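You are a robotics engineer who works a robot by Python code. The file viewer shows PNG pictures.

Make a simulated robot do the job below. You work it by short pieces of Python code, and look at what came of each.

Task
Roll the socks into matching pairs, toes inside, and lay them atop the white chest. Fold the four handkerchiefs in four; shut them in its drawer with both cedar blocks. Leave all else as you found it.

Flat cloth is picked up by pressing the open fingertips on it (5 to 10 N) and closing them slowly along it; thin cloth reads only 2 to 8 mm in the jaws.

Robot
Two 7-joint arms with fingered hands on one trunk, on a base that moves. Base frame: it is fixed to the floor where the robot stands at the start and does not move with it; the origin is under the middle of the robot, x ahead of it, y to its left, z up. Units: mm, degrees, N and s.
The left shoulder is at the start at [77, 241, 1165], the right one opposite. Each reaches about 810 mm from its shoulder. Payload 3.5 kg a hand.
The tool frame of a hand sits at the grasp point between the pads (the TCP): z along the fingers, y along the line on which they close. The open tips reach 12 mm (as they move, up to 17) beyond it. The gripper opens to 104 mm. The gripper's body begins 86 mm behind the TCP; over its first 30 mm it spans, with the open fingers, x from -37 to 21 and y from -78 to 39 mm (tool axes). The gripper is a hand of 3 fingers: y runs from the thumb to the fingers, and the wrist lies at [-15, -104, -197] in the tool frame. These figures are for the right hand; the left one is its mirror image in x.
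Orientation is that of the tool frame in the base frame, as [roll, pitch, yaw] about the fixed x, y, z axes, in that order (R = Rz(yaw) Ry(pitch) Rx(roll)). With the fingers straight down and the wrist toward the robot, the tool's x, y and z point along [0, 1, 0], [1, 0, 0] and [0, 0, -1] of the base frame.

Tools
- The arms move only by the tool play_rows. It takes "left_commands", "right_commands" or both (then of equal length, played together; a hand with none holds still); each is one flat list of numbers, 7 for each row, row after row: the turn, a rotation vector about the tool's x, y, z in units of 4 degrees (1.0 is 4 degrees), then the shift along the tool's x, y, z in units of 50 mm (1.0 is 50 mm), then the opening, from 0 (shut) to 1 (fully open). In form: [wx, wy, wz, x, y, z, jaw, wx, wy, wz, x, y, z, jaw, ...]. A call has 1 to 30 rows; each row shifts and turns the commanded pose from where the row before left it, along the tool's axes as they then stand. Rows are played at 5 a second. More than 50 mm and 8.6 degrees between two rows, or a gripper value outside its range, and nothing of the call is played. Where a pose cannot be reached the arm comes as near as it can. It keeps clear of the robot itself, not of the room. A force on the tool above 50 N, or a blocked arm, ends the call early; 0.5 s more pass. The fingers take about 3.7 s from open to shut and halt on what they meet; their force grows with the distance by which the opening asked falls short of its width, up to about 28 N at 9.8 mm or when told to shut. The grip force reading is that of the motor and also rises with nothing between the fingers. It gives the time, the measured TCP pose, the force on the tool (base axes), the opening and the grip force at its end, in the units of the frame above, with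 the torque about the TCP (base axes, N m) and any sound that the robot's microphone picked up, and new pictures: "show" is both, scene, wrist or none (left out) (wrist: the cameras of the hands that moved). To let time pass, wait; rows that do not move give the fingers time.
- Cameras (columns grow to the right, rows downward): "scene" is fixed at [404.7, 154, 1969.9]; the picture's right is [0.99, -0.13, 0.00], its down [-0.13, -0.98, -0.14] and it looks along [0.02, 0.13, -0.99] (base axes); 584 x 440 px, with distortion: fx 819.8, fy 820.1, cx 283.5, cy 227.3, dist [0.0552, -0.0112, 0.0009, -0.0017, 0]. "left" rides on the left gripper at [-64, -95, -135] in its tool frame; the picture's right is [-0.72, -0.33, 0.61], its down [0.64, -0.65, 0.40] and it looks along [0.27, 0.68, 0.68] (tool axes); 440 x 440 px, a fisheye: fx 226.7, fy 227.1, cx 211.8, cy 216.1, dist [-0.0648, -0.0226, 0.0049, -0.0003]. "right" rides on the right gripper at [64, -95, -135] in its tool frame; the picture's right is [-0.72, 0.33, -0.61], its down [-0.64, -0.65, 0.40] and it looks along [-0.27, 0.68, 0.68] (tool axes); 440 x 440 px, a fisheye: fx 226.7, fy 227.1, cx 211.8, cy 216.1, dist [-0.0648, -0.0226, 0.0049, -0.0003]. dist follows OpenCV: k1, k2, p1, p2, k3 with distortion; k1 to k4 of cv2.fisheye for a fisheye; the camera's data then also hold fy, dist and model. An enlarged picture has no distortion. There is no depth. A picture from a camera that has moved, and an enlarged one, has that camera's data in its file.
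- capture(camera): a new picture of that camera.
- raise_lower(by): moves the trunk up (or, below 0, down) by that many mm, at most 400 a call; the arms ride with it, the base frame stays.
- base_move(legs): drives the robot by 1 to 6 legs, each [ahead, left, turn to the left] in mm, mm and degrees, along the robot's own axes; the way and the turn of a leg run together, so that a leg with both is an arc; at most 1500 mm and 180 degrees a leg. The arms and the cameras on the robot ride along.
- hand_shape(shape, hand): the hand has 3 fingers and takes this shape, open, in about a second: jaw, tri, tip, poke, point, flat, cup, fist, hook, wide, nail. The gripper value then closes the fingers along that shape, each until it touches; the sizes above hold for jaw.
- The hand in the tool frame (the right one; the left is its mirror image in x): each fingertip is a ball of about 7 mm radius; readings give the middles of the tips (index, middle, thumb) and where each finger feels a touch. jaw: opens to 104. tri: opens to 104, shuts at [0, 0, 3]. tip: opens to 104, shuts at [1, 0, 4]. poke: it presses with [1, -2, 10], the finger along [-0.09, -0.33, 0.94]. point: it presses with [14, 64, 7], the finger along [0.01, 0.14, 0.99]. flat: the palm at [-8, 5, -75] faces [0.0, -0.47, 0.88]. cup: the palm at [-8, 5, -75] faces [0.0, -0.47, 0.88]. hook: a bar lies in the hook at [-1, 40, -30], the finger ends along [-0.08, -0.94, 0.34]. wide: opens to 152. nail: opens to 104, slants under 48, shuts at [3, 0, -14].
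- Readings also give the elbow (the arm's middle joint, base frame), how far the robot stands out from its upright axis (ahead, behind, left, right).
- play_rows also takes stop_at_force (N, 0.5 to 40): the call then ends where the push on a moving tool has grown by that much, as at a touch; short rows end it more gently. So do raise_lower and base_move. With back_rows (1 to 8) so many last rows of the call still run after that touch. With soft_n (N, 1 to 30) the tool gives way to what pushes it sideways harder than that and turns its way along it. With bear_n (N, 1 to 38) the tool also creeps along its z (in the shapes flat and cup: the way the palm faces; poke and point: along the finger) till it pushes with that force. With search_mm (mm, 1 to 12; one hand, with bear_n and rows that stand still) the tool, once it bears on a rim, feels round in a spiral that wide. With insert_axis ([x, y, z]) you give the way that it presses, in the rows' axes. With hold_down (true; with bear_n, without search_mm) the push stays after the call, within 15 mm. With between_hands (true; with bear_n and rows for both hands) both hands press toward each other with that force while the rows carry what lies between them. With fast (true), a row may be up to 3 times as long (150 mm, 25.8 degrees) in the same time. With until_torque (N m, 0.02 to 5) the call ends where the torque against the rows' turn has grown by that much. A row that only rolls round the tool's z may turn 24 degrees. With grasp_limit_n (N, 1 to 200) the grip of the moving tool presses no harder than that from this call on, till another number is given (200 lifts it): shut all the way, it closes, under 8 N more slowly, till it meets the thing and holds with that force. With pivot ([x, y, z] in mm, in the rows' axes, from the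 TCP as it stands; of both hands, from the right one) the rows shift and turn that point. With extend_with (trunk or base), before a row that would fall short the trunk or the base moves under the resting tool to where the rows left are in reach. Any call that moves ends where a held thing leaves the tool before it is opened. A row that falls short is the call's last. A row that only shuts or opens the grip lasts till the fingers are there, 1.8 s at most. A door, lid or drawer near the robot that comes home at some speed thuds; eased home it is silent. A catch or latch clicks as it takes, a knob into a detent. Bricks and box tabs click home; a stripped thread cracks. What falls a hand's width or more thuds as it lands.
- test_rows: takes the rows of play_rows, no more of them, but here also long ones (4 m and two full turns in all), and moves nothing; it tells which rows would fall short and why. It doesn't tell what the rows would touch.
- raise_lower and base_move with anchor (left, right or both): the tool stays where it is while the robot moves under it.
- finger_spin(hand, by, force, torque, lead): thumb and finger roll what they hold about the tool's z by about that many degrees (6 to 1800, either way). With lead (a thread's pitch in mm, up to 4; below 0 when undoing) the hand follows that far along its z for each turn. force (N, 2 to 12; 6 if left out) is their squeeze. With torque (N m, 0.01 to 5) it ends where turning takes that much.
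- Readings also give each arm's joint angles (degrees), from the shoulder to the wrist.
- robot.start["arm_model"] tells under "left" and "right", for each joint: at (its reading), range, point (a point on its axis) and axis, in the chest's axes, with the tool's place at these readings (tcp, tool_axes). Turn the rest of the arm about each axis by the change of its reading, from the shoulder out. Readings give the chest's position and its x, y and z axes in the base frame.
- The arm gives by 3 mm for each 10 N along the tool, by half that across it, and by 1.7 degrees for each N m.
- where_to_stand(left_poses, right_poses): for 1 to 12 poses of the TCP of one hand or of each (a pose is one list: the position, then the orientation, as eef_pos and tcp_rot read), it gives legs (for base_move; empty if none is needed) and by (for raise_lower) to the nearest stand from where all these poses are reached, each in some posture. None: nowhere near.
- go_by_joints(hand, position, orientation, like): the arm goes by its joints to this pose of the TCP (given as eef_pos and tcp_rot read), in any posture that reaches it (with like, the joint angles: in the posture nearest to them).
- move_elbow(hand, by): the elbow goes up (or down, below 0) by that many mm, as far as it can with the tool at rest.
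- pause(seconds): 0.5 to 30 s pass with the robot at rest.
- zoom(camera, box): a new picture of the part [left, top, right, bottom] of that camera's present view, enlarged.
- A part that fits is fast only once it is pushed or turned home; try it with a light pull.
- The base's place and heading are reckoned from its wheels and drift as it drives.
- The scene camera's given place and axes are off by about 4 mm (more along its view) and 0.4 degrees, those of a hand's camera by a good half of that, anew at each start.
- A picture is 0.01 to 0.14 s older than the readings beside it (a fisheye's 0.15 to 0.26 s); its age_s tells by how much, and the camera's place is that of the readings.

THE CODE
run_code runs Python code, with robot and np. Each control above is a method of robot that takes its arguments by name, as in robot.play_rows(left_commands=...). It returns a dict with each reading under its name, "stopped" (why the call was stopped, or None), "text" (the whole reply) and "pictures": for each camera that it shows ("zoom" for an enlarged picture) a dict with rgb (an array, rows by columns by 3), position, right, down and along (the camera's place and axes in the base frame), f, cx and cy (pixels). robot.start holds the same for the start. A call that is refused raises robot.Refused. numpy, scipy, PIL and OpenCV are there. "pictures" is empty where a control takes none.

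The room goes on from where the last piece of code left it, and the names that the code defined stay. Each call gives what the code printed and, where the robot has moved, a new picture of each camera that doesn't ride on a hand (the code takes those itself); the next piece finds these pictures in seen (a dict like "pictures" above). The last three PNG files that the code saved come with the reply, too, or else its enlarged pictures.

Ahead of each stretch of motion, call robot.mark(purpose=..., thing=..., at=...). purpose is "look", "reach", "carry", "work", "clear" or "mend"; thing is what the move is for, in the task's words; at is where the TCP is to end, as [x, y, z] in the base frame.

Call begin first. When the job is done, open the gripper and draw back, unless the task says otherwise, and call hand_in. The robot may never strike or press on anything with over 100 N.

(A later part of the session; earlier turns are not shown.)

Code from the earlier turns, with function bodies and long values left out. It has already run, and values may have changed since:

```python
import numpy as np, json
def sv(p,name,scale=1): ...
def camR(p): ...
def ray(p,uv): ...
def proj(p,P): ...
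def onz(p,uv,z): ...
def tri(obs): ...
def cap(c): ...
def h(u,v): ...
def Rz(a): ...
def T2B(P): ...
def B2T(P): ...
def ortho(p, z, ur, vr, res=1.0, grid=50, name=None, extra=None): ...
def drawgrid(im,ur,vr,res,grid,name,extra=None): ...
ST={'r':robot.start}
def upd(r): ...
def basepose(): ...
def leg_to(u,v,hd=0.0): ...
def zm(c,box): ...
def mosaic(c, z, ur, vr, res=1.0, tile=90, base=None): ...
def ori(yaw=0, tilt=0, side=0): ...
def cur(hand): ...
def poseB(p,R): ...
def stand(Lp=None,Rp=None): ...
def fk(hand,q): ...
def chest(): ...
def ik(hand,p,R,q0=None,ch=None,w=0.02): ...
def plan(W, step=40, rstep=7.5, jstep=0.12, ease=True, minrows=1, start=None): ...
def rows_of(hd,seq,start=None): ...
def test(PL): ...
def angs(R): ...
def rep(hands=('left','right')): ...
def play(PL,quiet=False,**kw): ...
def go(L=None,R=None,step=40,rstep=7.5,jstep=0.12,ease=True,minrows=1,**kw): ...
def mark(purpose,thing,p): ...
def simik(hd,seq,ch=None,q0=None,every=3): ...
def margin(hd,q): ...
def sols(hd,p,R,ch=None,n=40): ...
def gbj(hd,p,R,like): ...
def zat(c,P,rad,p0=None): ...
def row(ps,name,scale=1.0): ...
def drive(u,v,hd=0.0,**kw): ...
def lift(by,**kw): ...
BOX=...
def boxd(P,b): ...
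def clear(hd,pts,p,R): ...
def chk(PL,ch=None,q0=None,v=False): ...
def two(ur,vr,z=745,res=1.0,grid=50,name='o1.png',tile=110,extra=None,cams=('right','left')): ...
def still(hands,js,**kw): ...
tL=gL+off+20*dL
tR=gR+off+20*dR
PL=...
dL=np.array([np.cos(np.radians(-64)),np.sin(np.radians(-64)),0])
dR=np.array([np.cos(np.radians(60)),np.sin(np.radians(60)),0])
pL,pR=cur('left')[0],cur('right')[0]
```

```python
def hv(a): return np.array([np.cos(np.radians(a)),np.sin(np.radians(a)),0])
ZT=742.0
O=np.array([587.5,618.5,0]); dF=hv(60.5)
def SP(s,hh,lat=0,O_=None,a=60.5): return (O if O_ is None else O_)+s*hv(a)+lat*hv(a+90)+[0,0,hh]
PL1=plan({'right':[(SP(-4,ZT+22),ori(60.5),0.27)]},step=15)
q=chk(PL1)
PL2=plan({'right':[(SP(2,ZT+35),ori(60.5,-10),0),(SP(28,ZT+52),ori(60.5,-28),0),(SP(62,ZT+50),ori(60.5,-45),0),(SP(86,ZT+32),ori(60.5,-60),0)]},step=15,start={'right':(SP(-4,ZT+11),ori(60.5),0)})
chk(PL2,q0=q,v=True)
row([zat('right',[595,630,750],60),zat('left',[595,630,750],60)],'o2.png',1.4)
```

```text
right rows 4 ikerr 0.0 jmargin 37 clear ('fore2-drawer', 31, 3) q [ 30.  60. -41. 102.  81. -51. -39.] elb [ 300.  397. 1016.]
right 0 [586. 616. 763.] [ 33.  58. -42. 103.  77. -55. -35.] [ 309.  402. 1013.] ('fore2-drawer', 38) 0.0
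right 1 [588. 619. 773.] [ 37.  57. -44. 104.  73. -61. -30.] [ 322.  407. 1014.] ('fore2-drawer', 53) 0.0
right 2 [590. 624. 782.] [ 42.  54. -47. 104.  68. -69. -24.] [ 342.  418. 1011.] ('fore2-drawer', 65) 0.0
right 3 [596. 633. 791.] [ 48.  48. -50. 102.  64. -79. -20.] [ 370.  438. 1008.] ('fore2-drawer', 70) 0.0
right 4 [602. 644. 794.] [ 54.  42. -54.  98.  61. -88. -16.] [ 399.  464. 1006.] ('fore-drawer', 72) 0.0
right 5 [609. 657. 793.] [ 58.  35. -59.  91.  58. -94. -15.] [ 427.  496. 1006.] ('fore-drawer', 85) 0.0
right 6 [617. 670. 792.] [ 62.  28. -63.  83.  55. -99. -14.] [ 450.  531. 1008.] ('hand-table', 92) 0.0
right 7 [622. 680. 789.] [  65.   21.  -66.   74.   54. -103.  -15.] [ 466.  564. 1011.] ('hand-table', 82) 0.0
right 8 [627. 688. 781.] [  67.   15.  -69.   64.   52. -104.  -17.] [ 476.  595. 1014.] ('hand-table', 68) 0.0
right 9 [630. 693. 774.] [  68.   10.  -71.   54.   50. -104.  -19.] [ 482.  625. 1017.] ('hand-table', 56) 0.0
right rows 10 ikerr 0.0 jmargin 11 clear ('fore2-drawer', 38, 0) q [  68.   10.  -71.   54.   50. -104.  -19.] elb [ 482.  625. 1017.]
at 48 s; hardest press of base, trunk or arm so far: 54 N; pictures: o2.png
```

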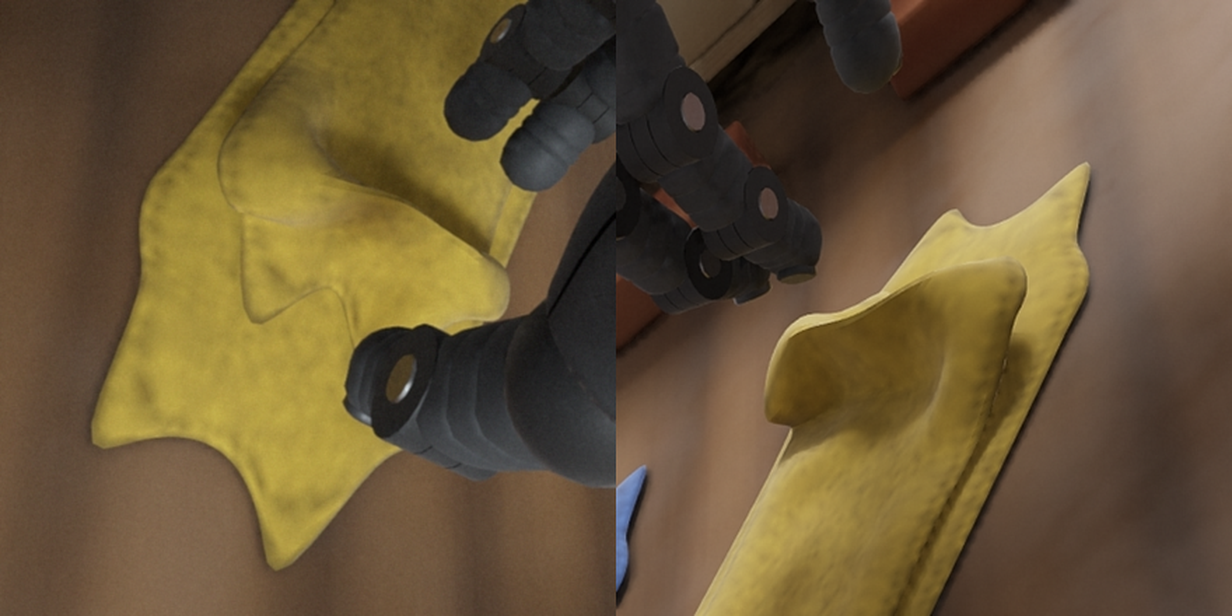

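```python
mark('reach','yellow socks',SP(-4,ZT+12))
go(R=[(SP(-5,ZT+32),ori(60.5),0.28),(SP(-5,ZT+17),ori(60.5),0.28)],step=15)
mark('work','yellow socks',SP(-4,ZT+12))
still(['right'],[0.28]*3+list(np.linspace(0.28,0,6)[1:])+[0],bear_n=6)
row([zat('right',[595,630,750],70),zat('left',[595,630,750],70)],'o2.png',1.4)
```

```text
right p [585.5 614.6 758.4] yaw/tilt/side [60.6  0.3  0. ] F [0.  0.7 0.8] w 28.0 grip 0.0 tips [[5.2, 21.5, 4.7], [-11.3, 21.1, 4.0], [0.2, -22.4, 2.6]] q [30.8, 59.8, -42.1, 101.6, 82.1, -49.3, -40.1] elb [ 301.  396. 1016.]
t 49.3 stopped None []
right p [586.3 614.8 754.4] yaw/tilt/side [60.6  0.4 -0.2] F [ 0.8 -0.   5.9] w 0.0 grip 27.6 tips [[6.3, 1.5, 3.7], [-11.1, -1.5, 3.1], [-1.1, -3.9, 3.7]] q [30.5, 59.4, -42.2, 100.9, 82.0, -48.8, -40.8] elb [ 301.  399. 1014.]
t 53.2 stopped None []
at 53 s; hardest press of base, trunk or arm so far: 54 N; pictures: scene, o2.png
```

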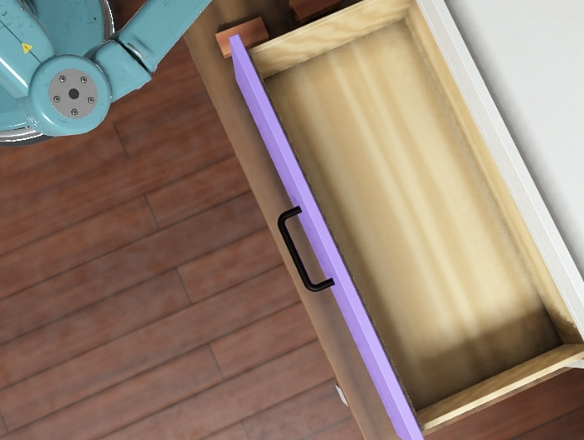

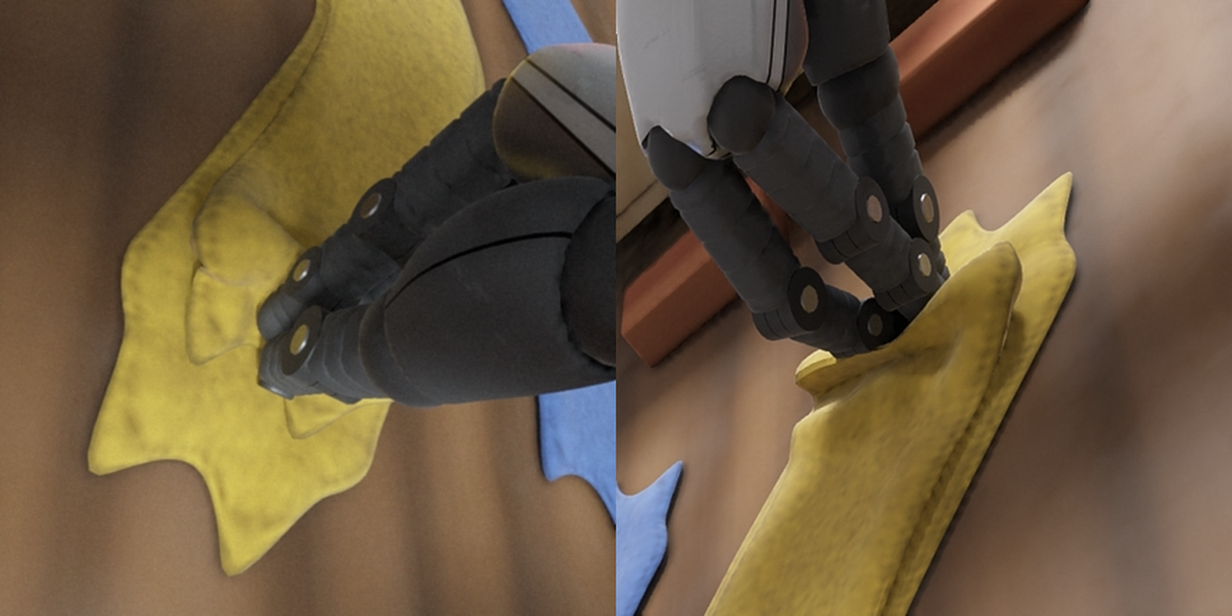

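```python
BOX['drawer']=([545,-185,745],[780,416,897]); BOX['front']=([528,-185,745],[552,440,903])
mark('mend','yellow socks',SP(-3,ZT+12))
PL=plan({'right':[(SP(-4,ZT+27),ori(60.5,4),0.2),(SP(-2,ZT+26),ori(60.5,7),0.36),(SP(-2,ZT+19),ori(60.5,7),0.36)]},step=12,jstep=0.08)
chk(PL); play(PL)
still(['right'],[0.36]*4,bear_n=6)
row([zat('right',[595,630,750],70),zat('left',[595,630,750],70)],'o2.png',1.4)
```

```text
right rows 6 ikerr 0.0 jmargin 42 clear ('fore2-front', 12, 5) q [ 26.  61. -39. 100.  91. -44. -49.] elb [ 288.  393. 1016.]
right p [586.  617.1 758.4] yaw/tilt/side [60.6  6.5  0.3] F [-0.2 -0.3  0.4] w 30.4 grip 0.1 tips [[5.4, 23.7, 4.0], [-11.3, 24.1, 3.7], [0.5, -24.3, 2.6]] q [26.4, 60.5, -39.1, 100.1, 90.6, -44.3, -49.0] elb [ 289.  395. 1015.]
t 55.1 stopped None []
right p [586.5 616.7 756.1] yaw/tilt/side [60.4  6.8  0.3] F [-0.8 -0.3  5.6] w 38.8 grip 0.1 tips [[5.6, 26.7, 2.7], [-11.3, 25.5, 3.8], [0.1, -26.5, 2.9]] q [26.2, 60.2, -38.9, 99.5, 91.0, -44.0, -49.8] elb [ 289.  395. 1013.]
t 56.4 stopped None []
at 56 s; hardest press of base, trunk or arm so far: 54 N; pictures: scene, o2.png
```

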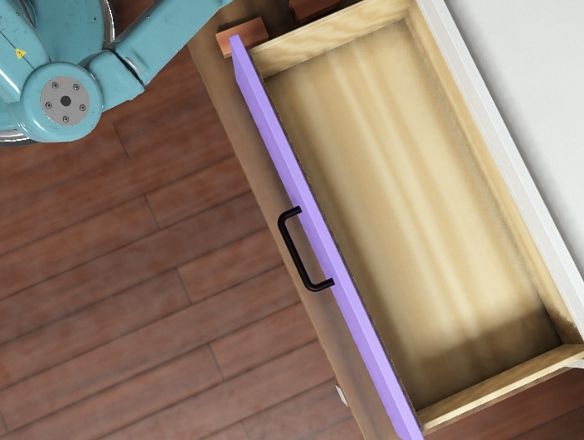

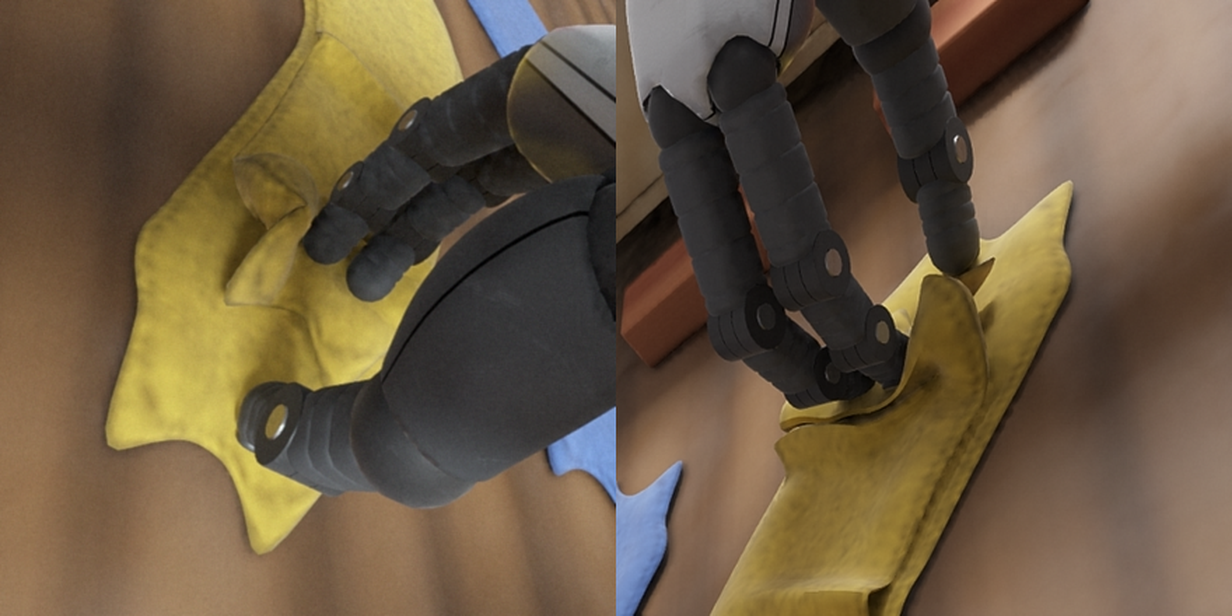

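```python
def load(hd):
    r=ST['r']; p,R=cur(hd); F=R.T@B2T(r[hd+'_force']); T=R.T@B2T(r[hd+'_wrist_torque']); 
    print(hd,'F tool',F.round(1),'T tool',T.round(3),'y of load',round(1000*T[0]/F[2],1) if abs(F[2])>1 else None,'x',round(-1000*T[1]/F[2],1) if abs(F[2])>1 else None)
load('right'); print(ST['r']['text'][:900])
```

```text
right F tool [ 0.6  0.  -5.6] T tool [ 0.22 -0.    0.  ] y of load -38.3 x -0.2
clock: 56.4
left_eef_pos: [319.5, 1054.7, 802.4]
left_tcp_rot: [-179.9, -0.3, 42.2]
left_force: [-0.4, -0.3, -0.1]
left_mean force: [-0.32, -0.01, -0.16]
left_wrist_torque: [0.05, -0.07, 0.02]
left_width: 40.9
left_finger_force: 0.1
left_shape: jaw
left_fingertips: [[-6.5, 28.3, 3.4], [11.3, 28.2, 3.1], [0.2, -30.3, 3.6]]
left_joint angles: [39.3, 21.5, -44.4, 105.1, 46.1, -73.9, -13.4]
left_elbow: [27.0, 1278.0, 926.0]
right_eef_pos: [393.8, 754.5, 756.1]
right_tcp_rot: [173.2, -0.3, 166.4]
right_force: [-0.7, -0.5, 5.6]
right_mean force: [-0.61, -0.42, 4.25]
right_wrist_torque: [-0.21, 0.05, 0.0]
right_width: 38.8
right_finger_force: 0.1
right_shape: jaw
right_fingertips: [[5.6, 26.7, 2.7], [-11.3, 25.5, 3.8], [0.1, -26.5, 2.9]]
right_joint angles: [26.2, 60.2, -38.9, 99.5, 91.0, -44.0, -49.8]
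right_elbow: [169.0, 459.0, 1013.0]
right joints allow a turn about the tool's z of: [160.0,
at 56 s; hardest press of base, trunk or arm so far: 54 N; pictures: none, as the robot has not moved
```

```python
p,R=cur('right')
mark('work','yellow socks',p+14*dF)
PL=plan({'right':[(p+14*dF+[0,0,-1.8],ori(60.5,8),0.0)]},jstep=0.05,ease=False); PL['right'].append(PL['right'][-1])
play(PL,bear_n=7); load('right')
row([zat('right',[595,630,750],70),zat('left',[595,630,750],70)],'o2.png',1.4)
```

```text
right p [593.4 630.2 755.6] yaw/tilt/side [60.9  8.  -0.2] F [-1.   1.5  7.9] w 0.0 grip 27.8 tips [[4.4, 2.9, 4.6], [-11.9, 1.7, 4.4], [-1.1, -11.0, 3.7]] q [27.0, 58.1, -39.4, 99.0, 89.8, -43.6, -49.7] elb [ 294.  401. 1006.]
t 58.9 stopped None []
right F tool [ 1.6  1.9 -7.7] T tool [ 0.05 -0.03  0.01] y of load -7.0 x -4.4
at 59 s; hardest press of base, trunk or arm so far: 54 N; pictures: scene, o2.png
```

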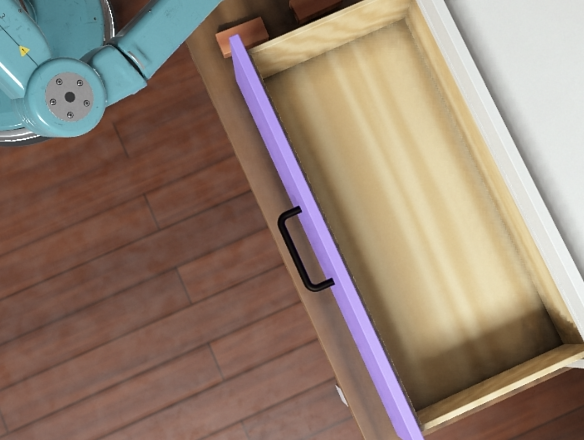

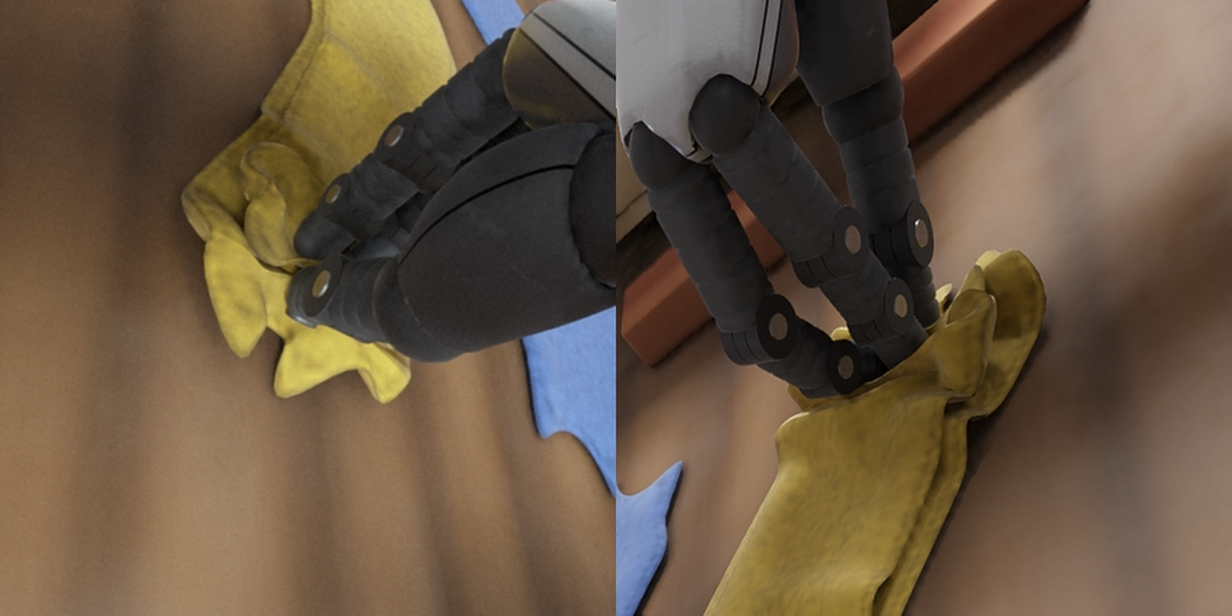

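```python
mark('work','yellow socks',SP(100,ZT+32))
PL=plan({'right':[(SP(18,ZT+35),ori(60.5,-5),0),(SP(42,ZT+52),ori(60.5,-26),0)]},step=12,rstep=6)
play(PL)
row([zat('right',[605,650,765],70),zat('left',[605,650,765],70)],'o2.png',1.4)
```

```text
right p [607.7 654.  790.8] yaw/tilt/side [ 60.2 -26.1  -0.1] F [-0.1  0.3 -0.1] w 0.0 grip 27.9 tips [[5.7, 0.8, 4.1], [-9.8, 2.0, 3.3], [-1.7, -9.1, 3.6]] q [53.9, 41.8, -54.9, 97.3, 61.2, -84.4, -16.3] elb [ 400.  465. 1006.]
t 61.0 stopped None []
at 61 s; hardest press of base, trunk or arm so far: 54 N; pictures: scene, o2.png
```

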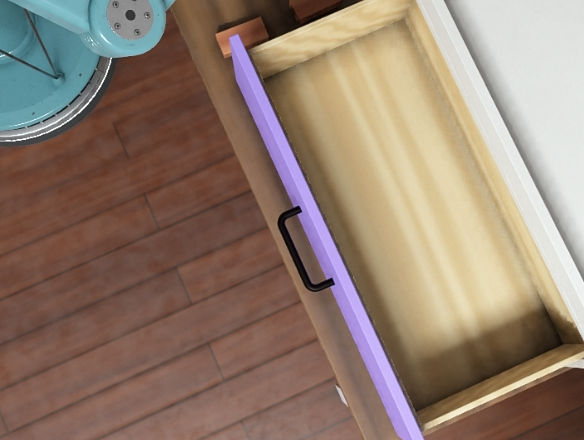

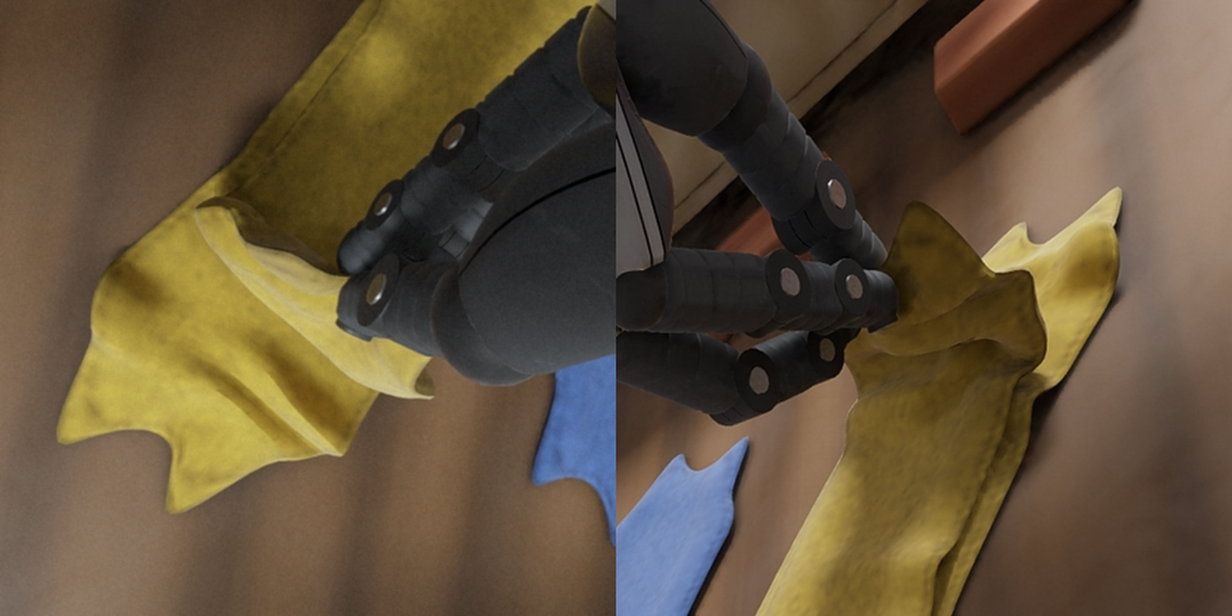

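```python
mark('work','yellow socks',SP(78,ZT+24))
PL=plan({'right':[(SP(64,ZT+44),ori(60.5,-38),0),(SP(78,ZT+26),ori(60.5,-45),0)]},step=12,rstep=6)
play(PL)
row([zat('right',[615,660,760],70),zat('left',[615,660,760],70)],'o2.png',1.4)
```

```text
right p [625.9 686.6 768.2] yaw/tilt/side [ 60.5 -44.9   0.1] F [ 0.6  0.6 -0.3] w 0.0 grip 27.7 tips [[5.7, 0.8, 4.1], [-9.9, 2.5, 4.8], [-1.2, -8.3, 3.3]] q [62.9, 22.8, -65.3, 74.5, 53.9, -96.3, -15.6] elb [ 458.  555. 1004.]
t 62.5 stopped None []
at 62 s; hardest press of base, trunk or arm so far: 54 N; pictures: scene, o2.png
```

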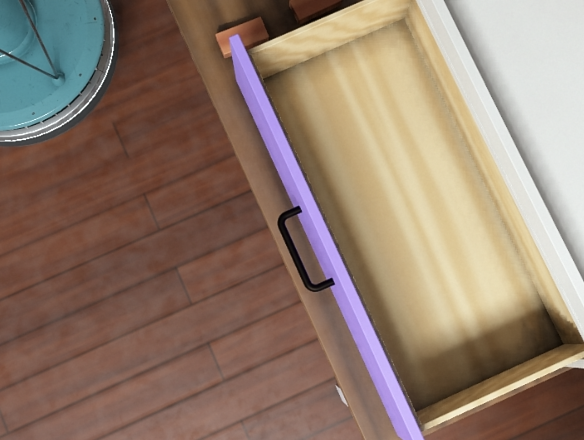

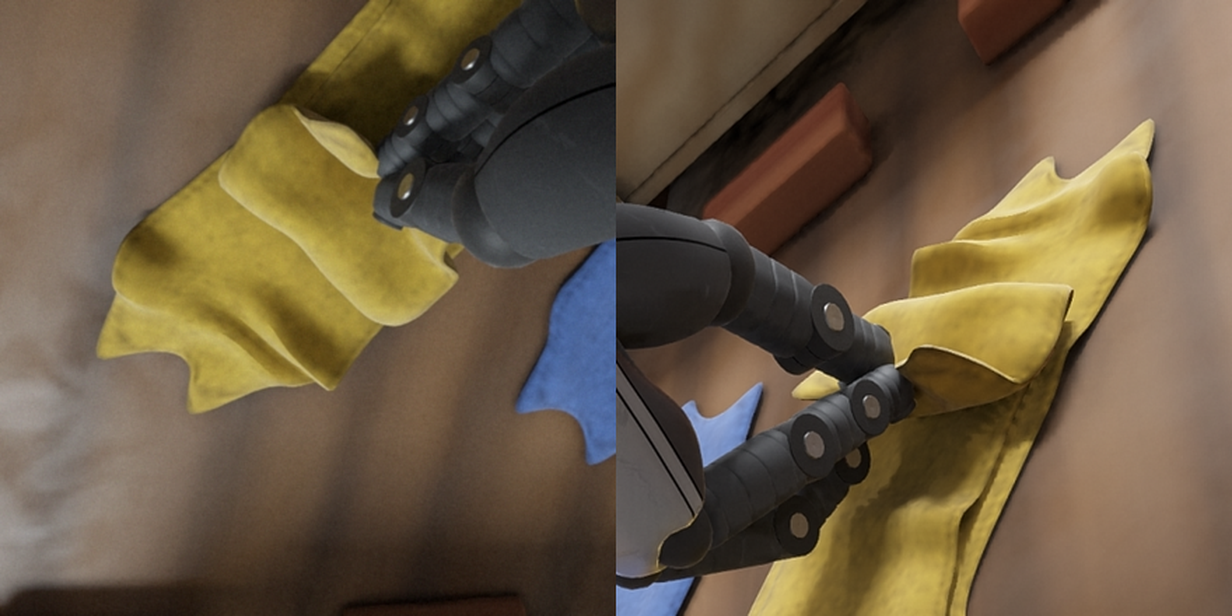

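```python
p,R=cur('right')
mark('reach','yellow socks',SP(0,ZT+45))
PL=plan({'right':[(p+[0,0,2],None,0.16),(p-R[:,2]*22+[0,0,6],ori(60.5,-40),0.2),(SP(45,ZT+65),ori(60.5,-15),0.25),(SP(-3,ZT+45),ori(60.5,3),0.25)]},step=25,jstep=0.05)
play(PL)
two((520,720),(550,750),z=747,res=0.4,grid=20,extra=[SP(s,0) for s in (-40,-20,0,20,40,60,80,100)])
row([zat('right',[605,650,755],70),zat('left',[605,650,755],70)],'o2.png',1.4)
```

```text
right p [586.2 615.5 786.4] yaw/tilt/side [60.4  3.  -0.2] F [ 0.1 -0.4  0.4] w 25.9 grip 0.0 tips [[6.4, 20.2, 4.2], [-10.8, 19.9, 3.9], [-0.2, -21.4, 2.4]] q [29.6, 62.6, -38.7, 105.3, 85.3, -49.1, -39.8] elb [ 294.  388. 1027.]
t 66.2 stopped None []
at 66 s; hardest press of base, trunk or arm so far: 54 N; pictures: scene, o1.png, o2.png
```

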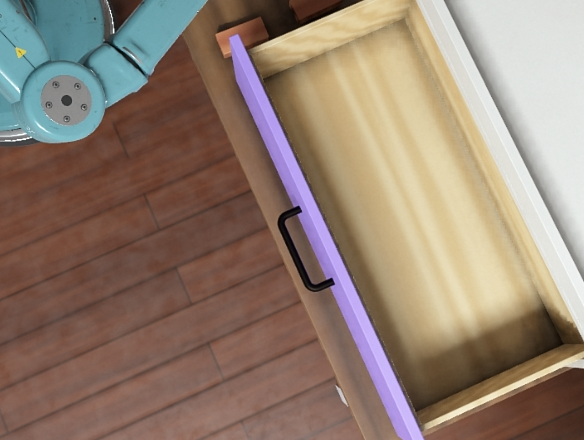

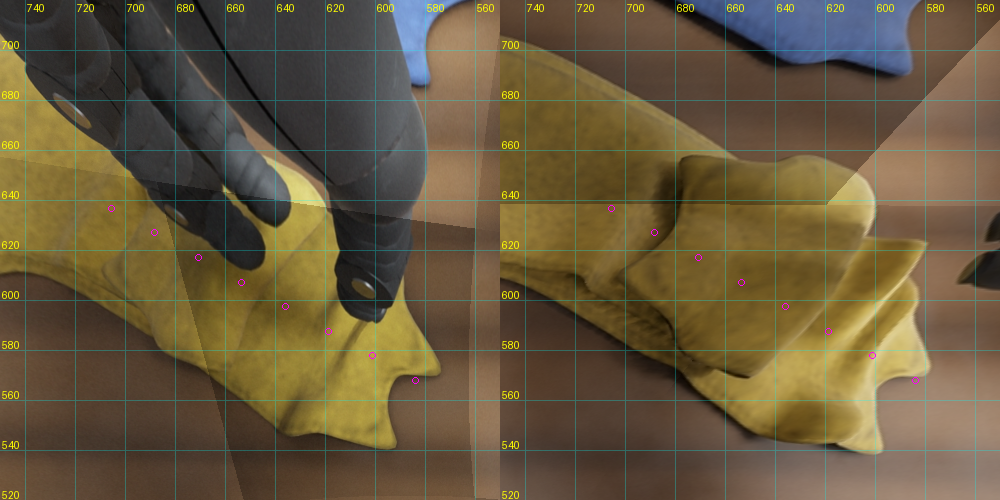

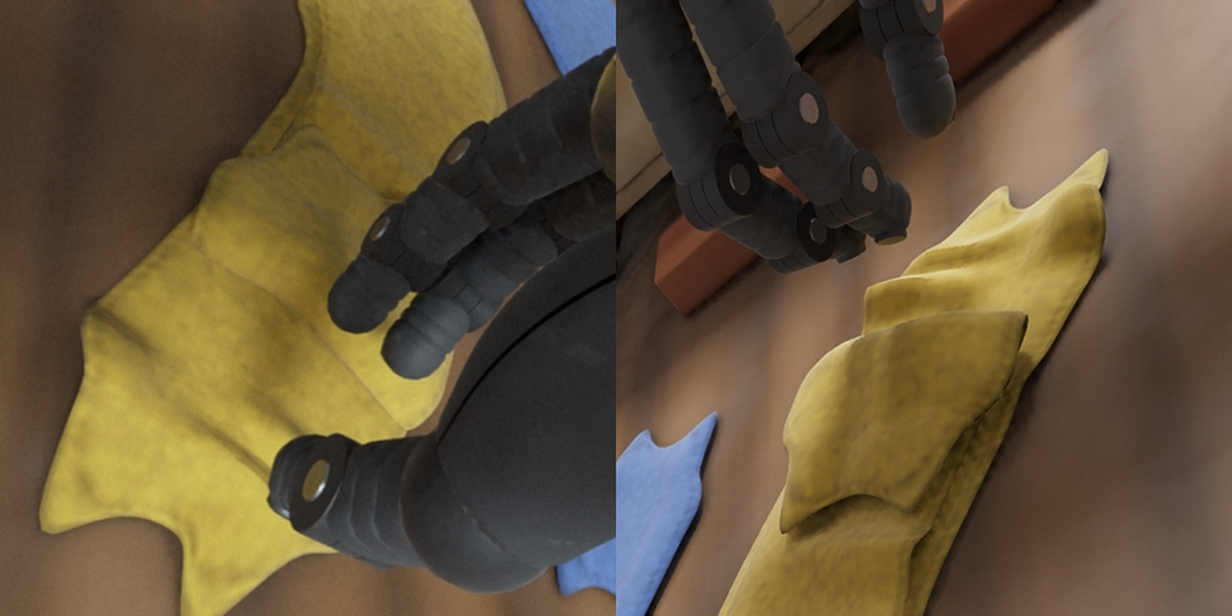

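```python
mark('reach','yellow socks',SP(-8,ZT+12))
go(R=[(SP(-7,ZT+30,-2),ori(60.5,3),0.25),(SP(-7,ZT+16,-2),ori(60.5,3),0.25)],step=15)
mark('work','yellow socks',SP(-7,ZT+11))
still(['right'],[0.25]*4,bear_n=7); load('right')
still(['right'],list(np.linspace(0.25,0,6)[1:]),bear_n=7); load('right')
row([zat('right',[590,620,755],60),zat('left',[590,620,755],60)],'o2.png',1.4)
```

```text
right p [585.7 612.  757.9] yaw/tilt/side [60.9  2.9  0.3] F [0.1 0.1 0.5] w 25.9 grip 0.1 tips [[6.4, 20.2, 4.2], [-10.8, 19.9, 3.9], [-0.2, -21.4, 2.4]] q [28.2, 60.1, -39.5, 100.5, 86.3, -47.9, -45.1] elb [ 294.  395. 1014.]
t 67.1 stopped None []
right p [586.1 611.6 753.7] yaw/tilt/side [60.8  2.8  0.1] F [-1.3 -0.2  8.9] w 26.6 grip 0.0 tips [[6.4, 20.2, 4.2], [-10.8, 19.9, 3.9], [0.6, -21.2, 3.1]] q [28.2, 59.5, -39.7, 99.7, 86.0, -47.7, -45.5] elb [ 295.  397. 1012.]
t 68.1 stopped None []
right F tool [ 1.  -0.4 -8.9] T tool [ 0.28 -0.    0.01] y of load -31.0 x -0.4
right p [586.  613.  751.4] yaw/tilt/side [60.9  3.1  0.2] F [-1.   1.5  7. ] w 5.9 grip 28.2 tips [[0.8, 7.6, 2.4], [-10.4, 7.6, 2.2], [-0.9, -5.0, 0.6]] q [27.9, 59.3, -39.7, 99.4, 86.3, -47.4, -46.0] elb [ 294.  398. 1010.]
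t 70.4 stopped None []
right F tool [ 1.7  1.2 -6.9] T tool [ 0.03 -0.1  -0.01] y of load -4.1 x -14.2
at 71 s; hardest press of base, trunk or arm so far: 54 N; pictures: scene, o2.png
```

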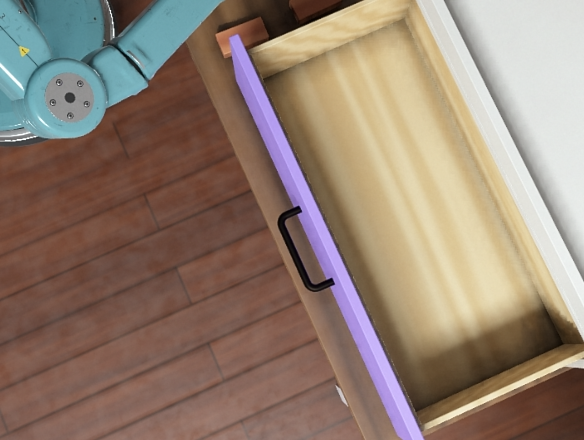

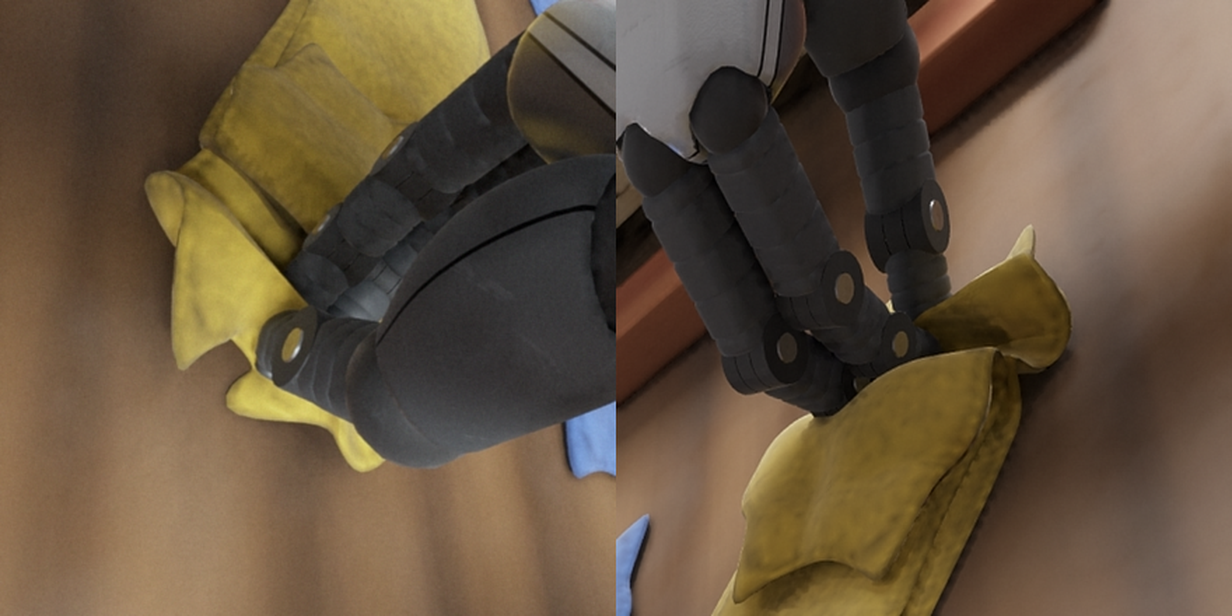

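```python
mark('work','yellow socks',SP(95,ZT+30))
PL=plan({'right':[(SP(0,ZT+40,-2),ori(60.5,-5),0),(SP(22,ZT+60,-1),ori(60.5,-16),0),(SP(50,ZT+66),ori(60.5,-28),0)]},step=12,rstep=6)
play(PL)
row([zat('right',[610,660,770],75),zat('left',[610,660,770],75)],'o2.png',1.4)
```

```text
right p [612.7 661.1 805.2] yaw/tilt/side [ 60.3 -28.1  -0.2] F [ 0.   0.4 -0.2] w 0.0 grip 27.9 tips [[6.9, 6.4, 3.7], [-13.2, 1.7, 1.9], [0.8, -2.8, 0.9]] q [56.3, 39.3, -54.7, 96.5, 60.8, -88.8, -15.1] elb [ 412.  476. 1007.]
t 72.9 stopped None []
at 73 s; hardest press of base, trunk or arm so far: 54 N; pictures: scene, o2.png
```

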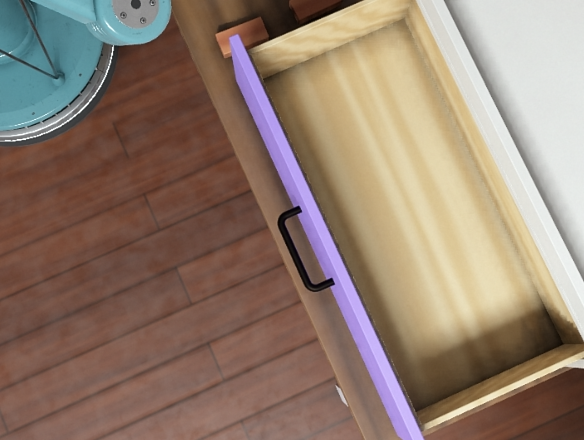

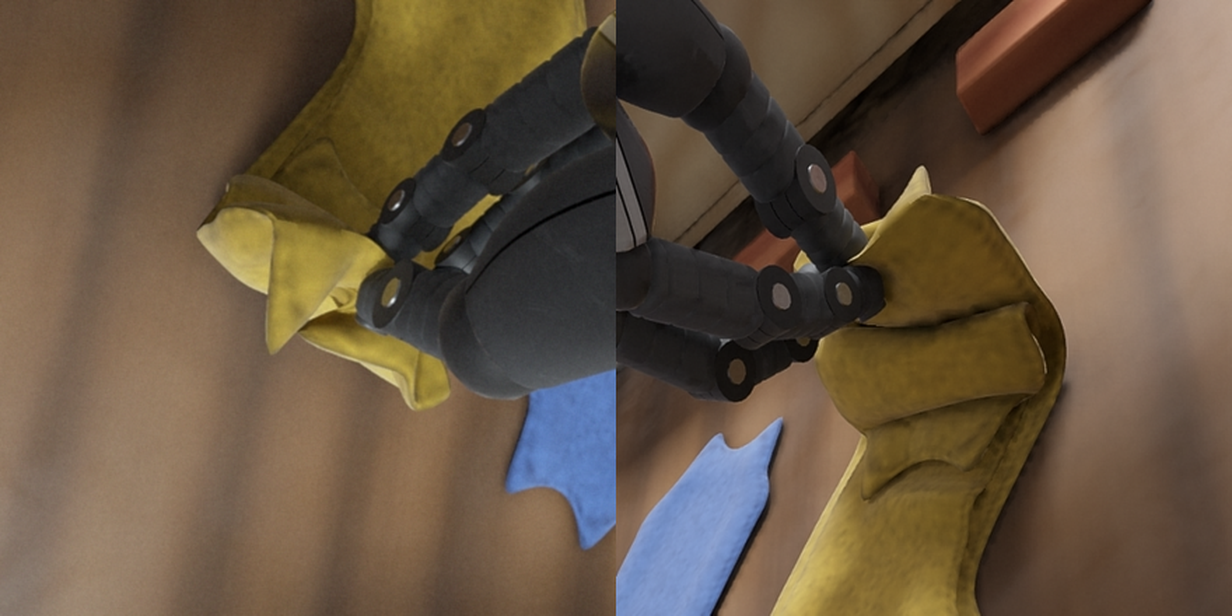

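```python
PL=plan({'right':[(SP(80,ZT+56),ori(60.5,-38),0),(SP(100,ZT+38),ori(60.5,-45),0),(SP(104,ZT+24),ori(60.5,-45),0)]},step=12,rstep=6)
chk(PL); play(PL)
row([zat('right',[625,685,760],75),zat('left',[625,685,760],75)],'o2.png',1.4)
```

```text
right rows 7 ikerr 0.0 jmargin 17 clear ('hand-table', 64, 6) q [ 65.  18. -66.  68.  53. -96. -16.] elb [ 468.  582. 1006.]
right p [638.  708.9 765.3] yaw/tilt/side [ 60.4 -45.1   0.1] F [-0.1  0.5 -0.3] w 0.0 grip 28.1 tips [[6.8, 6.5, 4.0], [-13.2, 1.7, 1.9], [0.3, -2.7, 1.4]] q [64.4, 17.5, -65.6, 67.9, 52.7, -95.7, -16.5] elb [ 468.  583. 1005.]
t 74.7 stopped None []
at 75 s; hardest press of base, trunk or arm so far: 54 N; pictures: scene, o2.png
```

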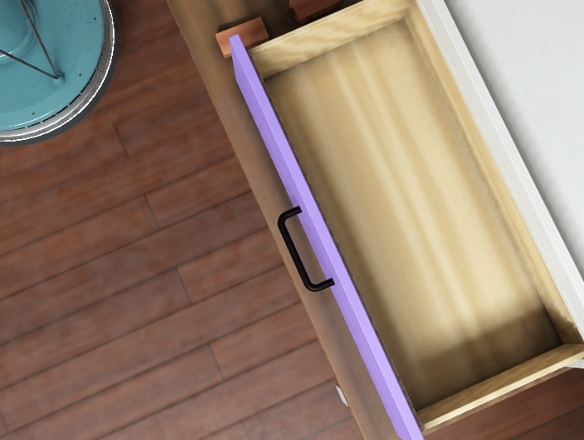

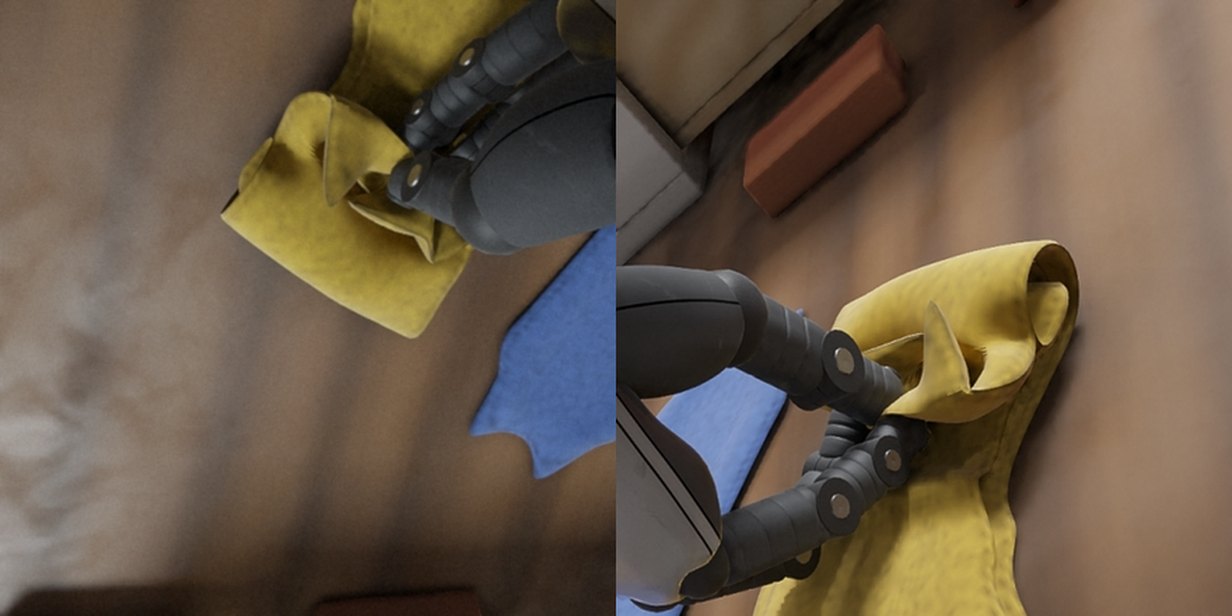

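```python
p,R=cur('right')
mark('reach','yellow socks',SP(70,ZT+70))
PL=plan({'right':[(p+[0,0,2],None,0.14),(p-R[:,2]*25+[0,0,4],ori(60.5,-42),0.2),(SP(100,ZT+72),ori(60.5,-20),0.3),(SP(70,ZT+72),ori(60.5,0),0.45)]},step=25,jstep=0.05)
play(PL)
two((540,760),(590,810),z=755,res=0.4,grid=20,extra=[SP(s,0) for s in (0,20,40,60,80,100,120,140)])
row([zat('right',[625,685,755],75),zat('left',[625,685,755],75)],'o2.png',1.4)
```

```text
right p [622.2 679.4 813.8] yaw/tilt/side [60.7  0.1 -0.2] F [-0.4  0.7  0.3] w 44.4 grip 0.1 tips [[6.4, 29.9, 3.9], [-11.5, 30.1, 4.2], [0.1, -30.8, 2.9]] q [40.9, 49.6, -41.2, 104.3, 72.4, -62.1, -26.4] elb [348. 431. 997.]
t 78.6 stopped None []
at 79 s; hardest press of base, trunk or arm so far: 54 N; pictures: scene, o1.png, o2.png
```

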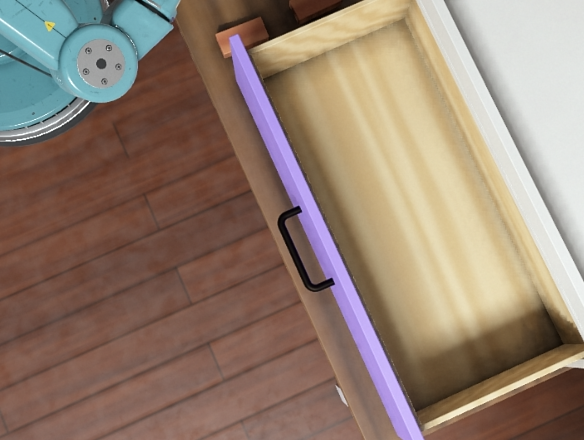

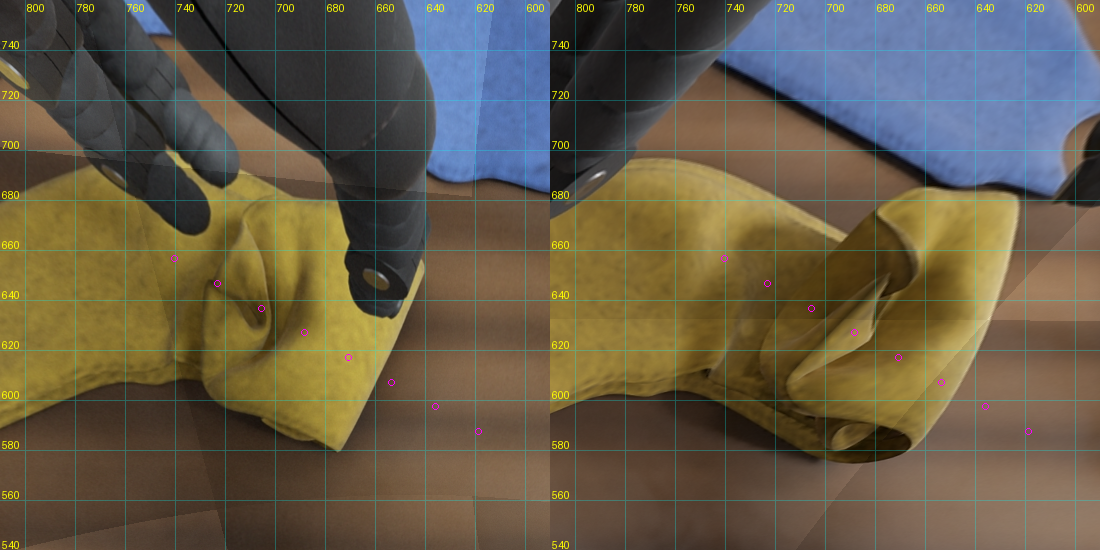

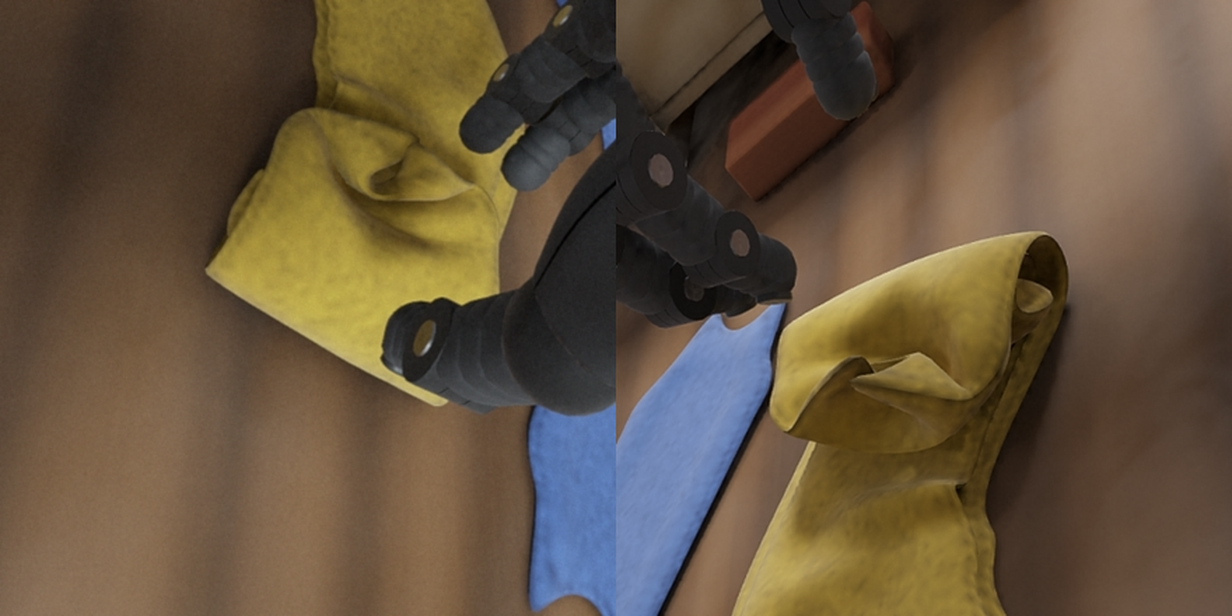

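```python
mark('reach','yellow socks',SP(57,ZT+17))
PL=plan({'right':[(SP(56,ZT+45,4),ori(61,10),0.44),(SP(57,ZT+18,4),ori(61,13),0.44)]},step=15)
chk(PL); play(PL)
row([zat('right',[620,675,755],70),zat('left',[620,675,755],70)],'o1.png',1.4)
mark('work','yellow socks',SP(62,ZT+17))
if not ST['r']['stopped']:
    go(R=[(SP(63,ZT+16,4),None,0.08)],jstep=0.06,ease=False)
    row([zat('right',[620,675,755],70),zat('left',[620,675,755],70)],'o2.png',1.4)
```

```text
right rows 5 ikerr 0.0 jmargin 39 clear ('fore2-front', 24, 4) q [ 26.  51. -35.  98.  87. -45. -50.] elb [301. 425. 976.]
right p [611.5 670.1 759.9] yaw/tilt/side [60.8 13.1  0.4] F [ 0.2 -0.4  1.1] w 44.4 grip 0.1 tips [[6.4, 29.9, 3.9], [-11.5, 30.1, 4.2], [0.1, -30.8, 2.9]] q [26.4, 50.8, -35.5, 97.5, 87.5, -44.8, -49.7] elb [302. 424. 977.]
t 80.0 stopped None []
right p [614.9 675.6 758.7] yaw/tilt/side [60.8 13.   0.4] F [-0.2 -0.   1.7] w 11.5 grip 15.1 tips [[5.8, 10.9, 4.2], [-11.6, 12.6, 2.5], [-0.2, -9.5, 1.2]] q [27.2, 49.8, -36.1, 97.0, 86.5, -45.0, -49.0] elb [305. 429. 974.]
t 81.7 stopped None []
at 82 s; hardest press of base, trunk or arm so far: 54 N; pictures: scene, o1.png, o2.png
```

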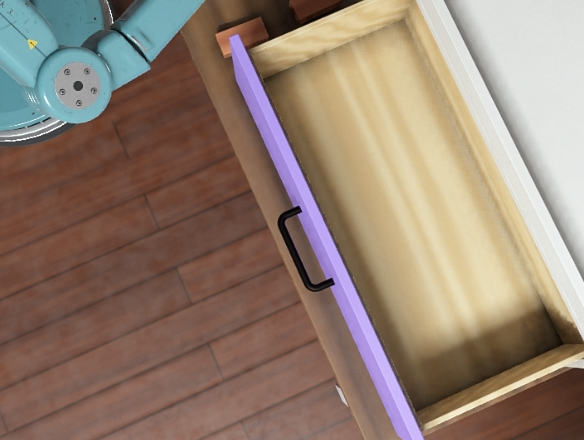

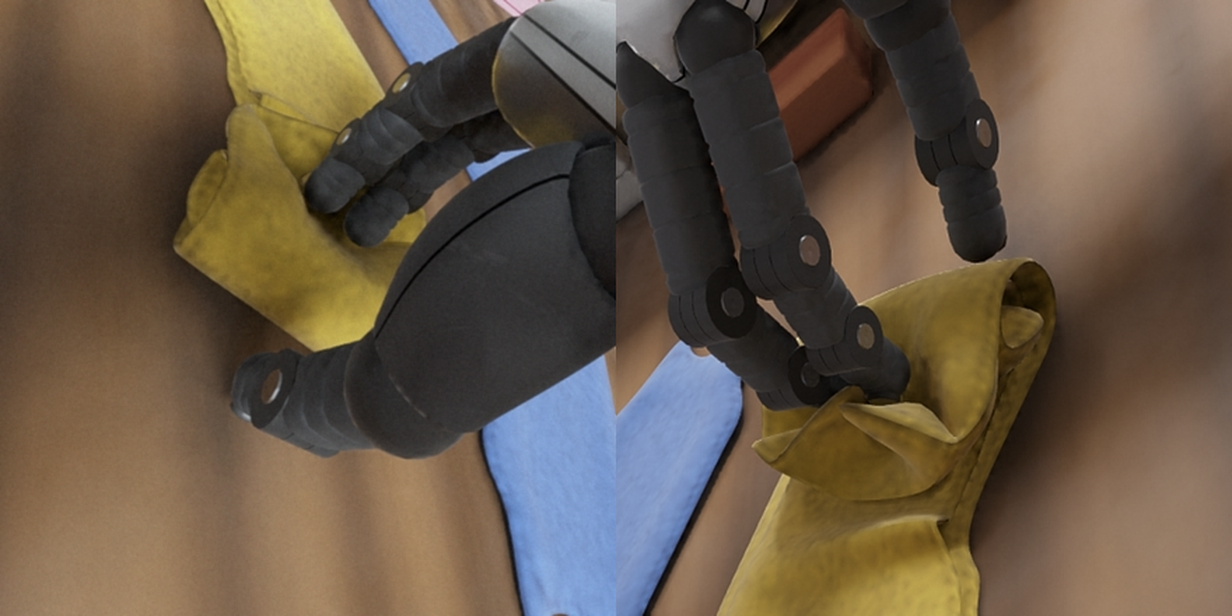

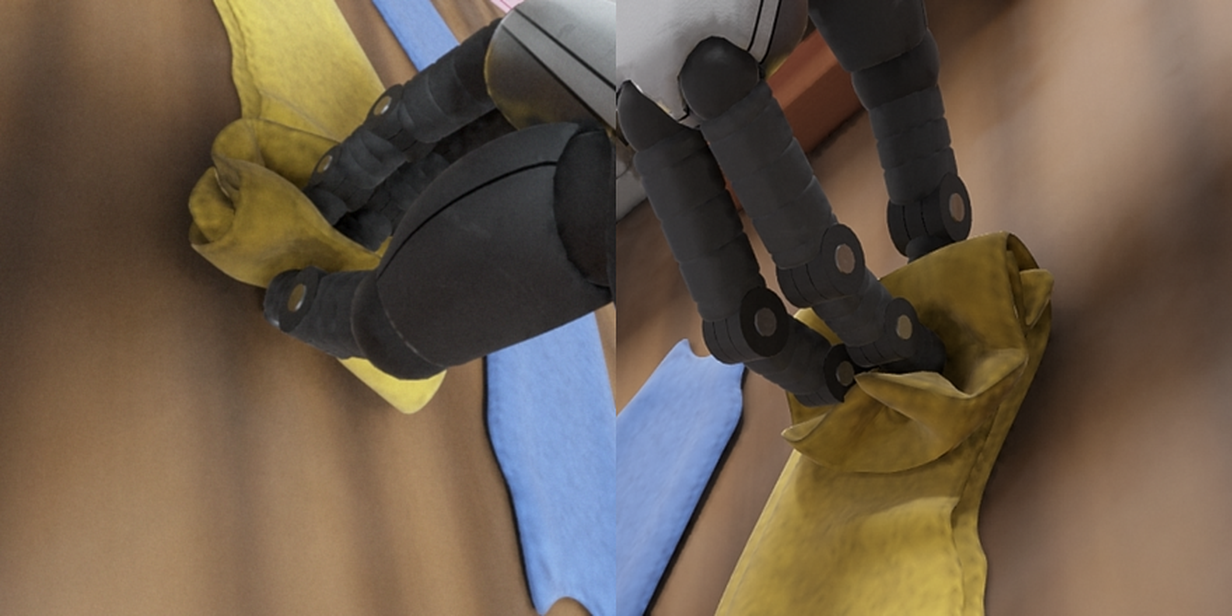

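```python
mark('work','yellow socks',SP(110,ZT+28))
PL=plan({'right':[(SP(70,ZT+36,4),ori(61,-10),None),(SP(90,ZT+45,3),ori(62,-38),None),(SP(110,ZT+29,2),ori(64,-62),None)]},step=12,rstep=7)
chk(PL); play(PL)
row([zat('right',[640,710,760],70),zat('left',[640,710,760],70)],'o2.png',1.4)
```

```text
right rows 13 ikerr 0.0 jmargin 12 clear ('fore2-front', 34, 0) q [  70.    2.  -72.   44.   48. -102.  -24.] elb [ 486.  665. 1023.]
right p [640.5 714.7 772.3] yaw/tilt/side [ 64. -62.   0.] F [-0.5  0.   2.1] w 6.6 grip 0.5 tips [[6.2, 10.4, 5.6], [-11.2, 9.6, 2.9], [0.9, -12.2, 2.3]] q [69.8, 2.0, -72.5, 43.5, 48.2, -102.2, -24.1] elb [ 486.  665. 1024.]
t 85.2 stopped None []
at 85 s; hardest press of base, trunk or arm so far: 54 N; pictures: scene, o2.png
```

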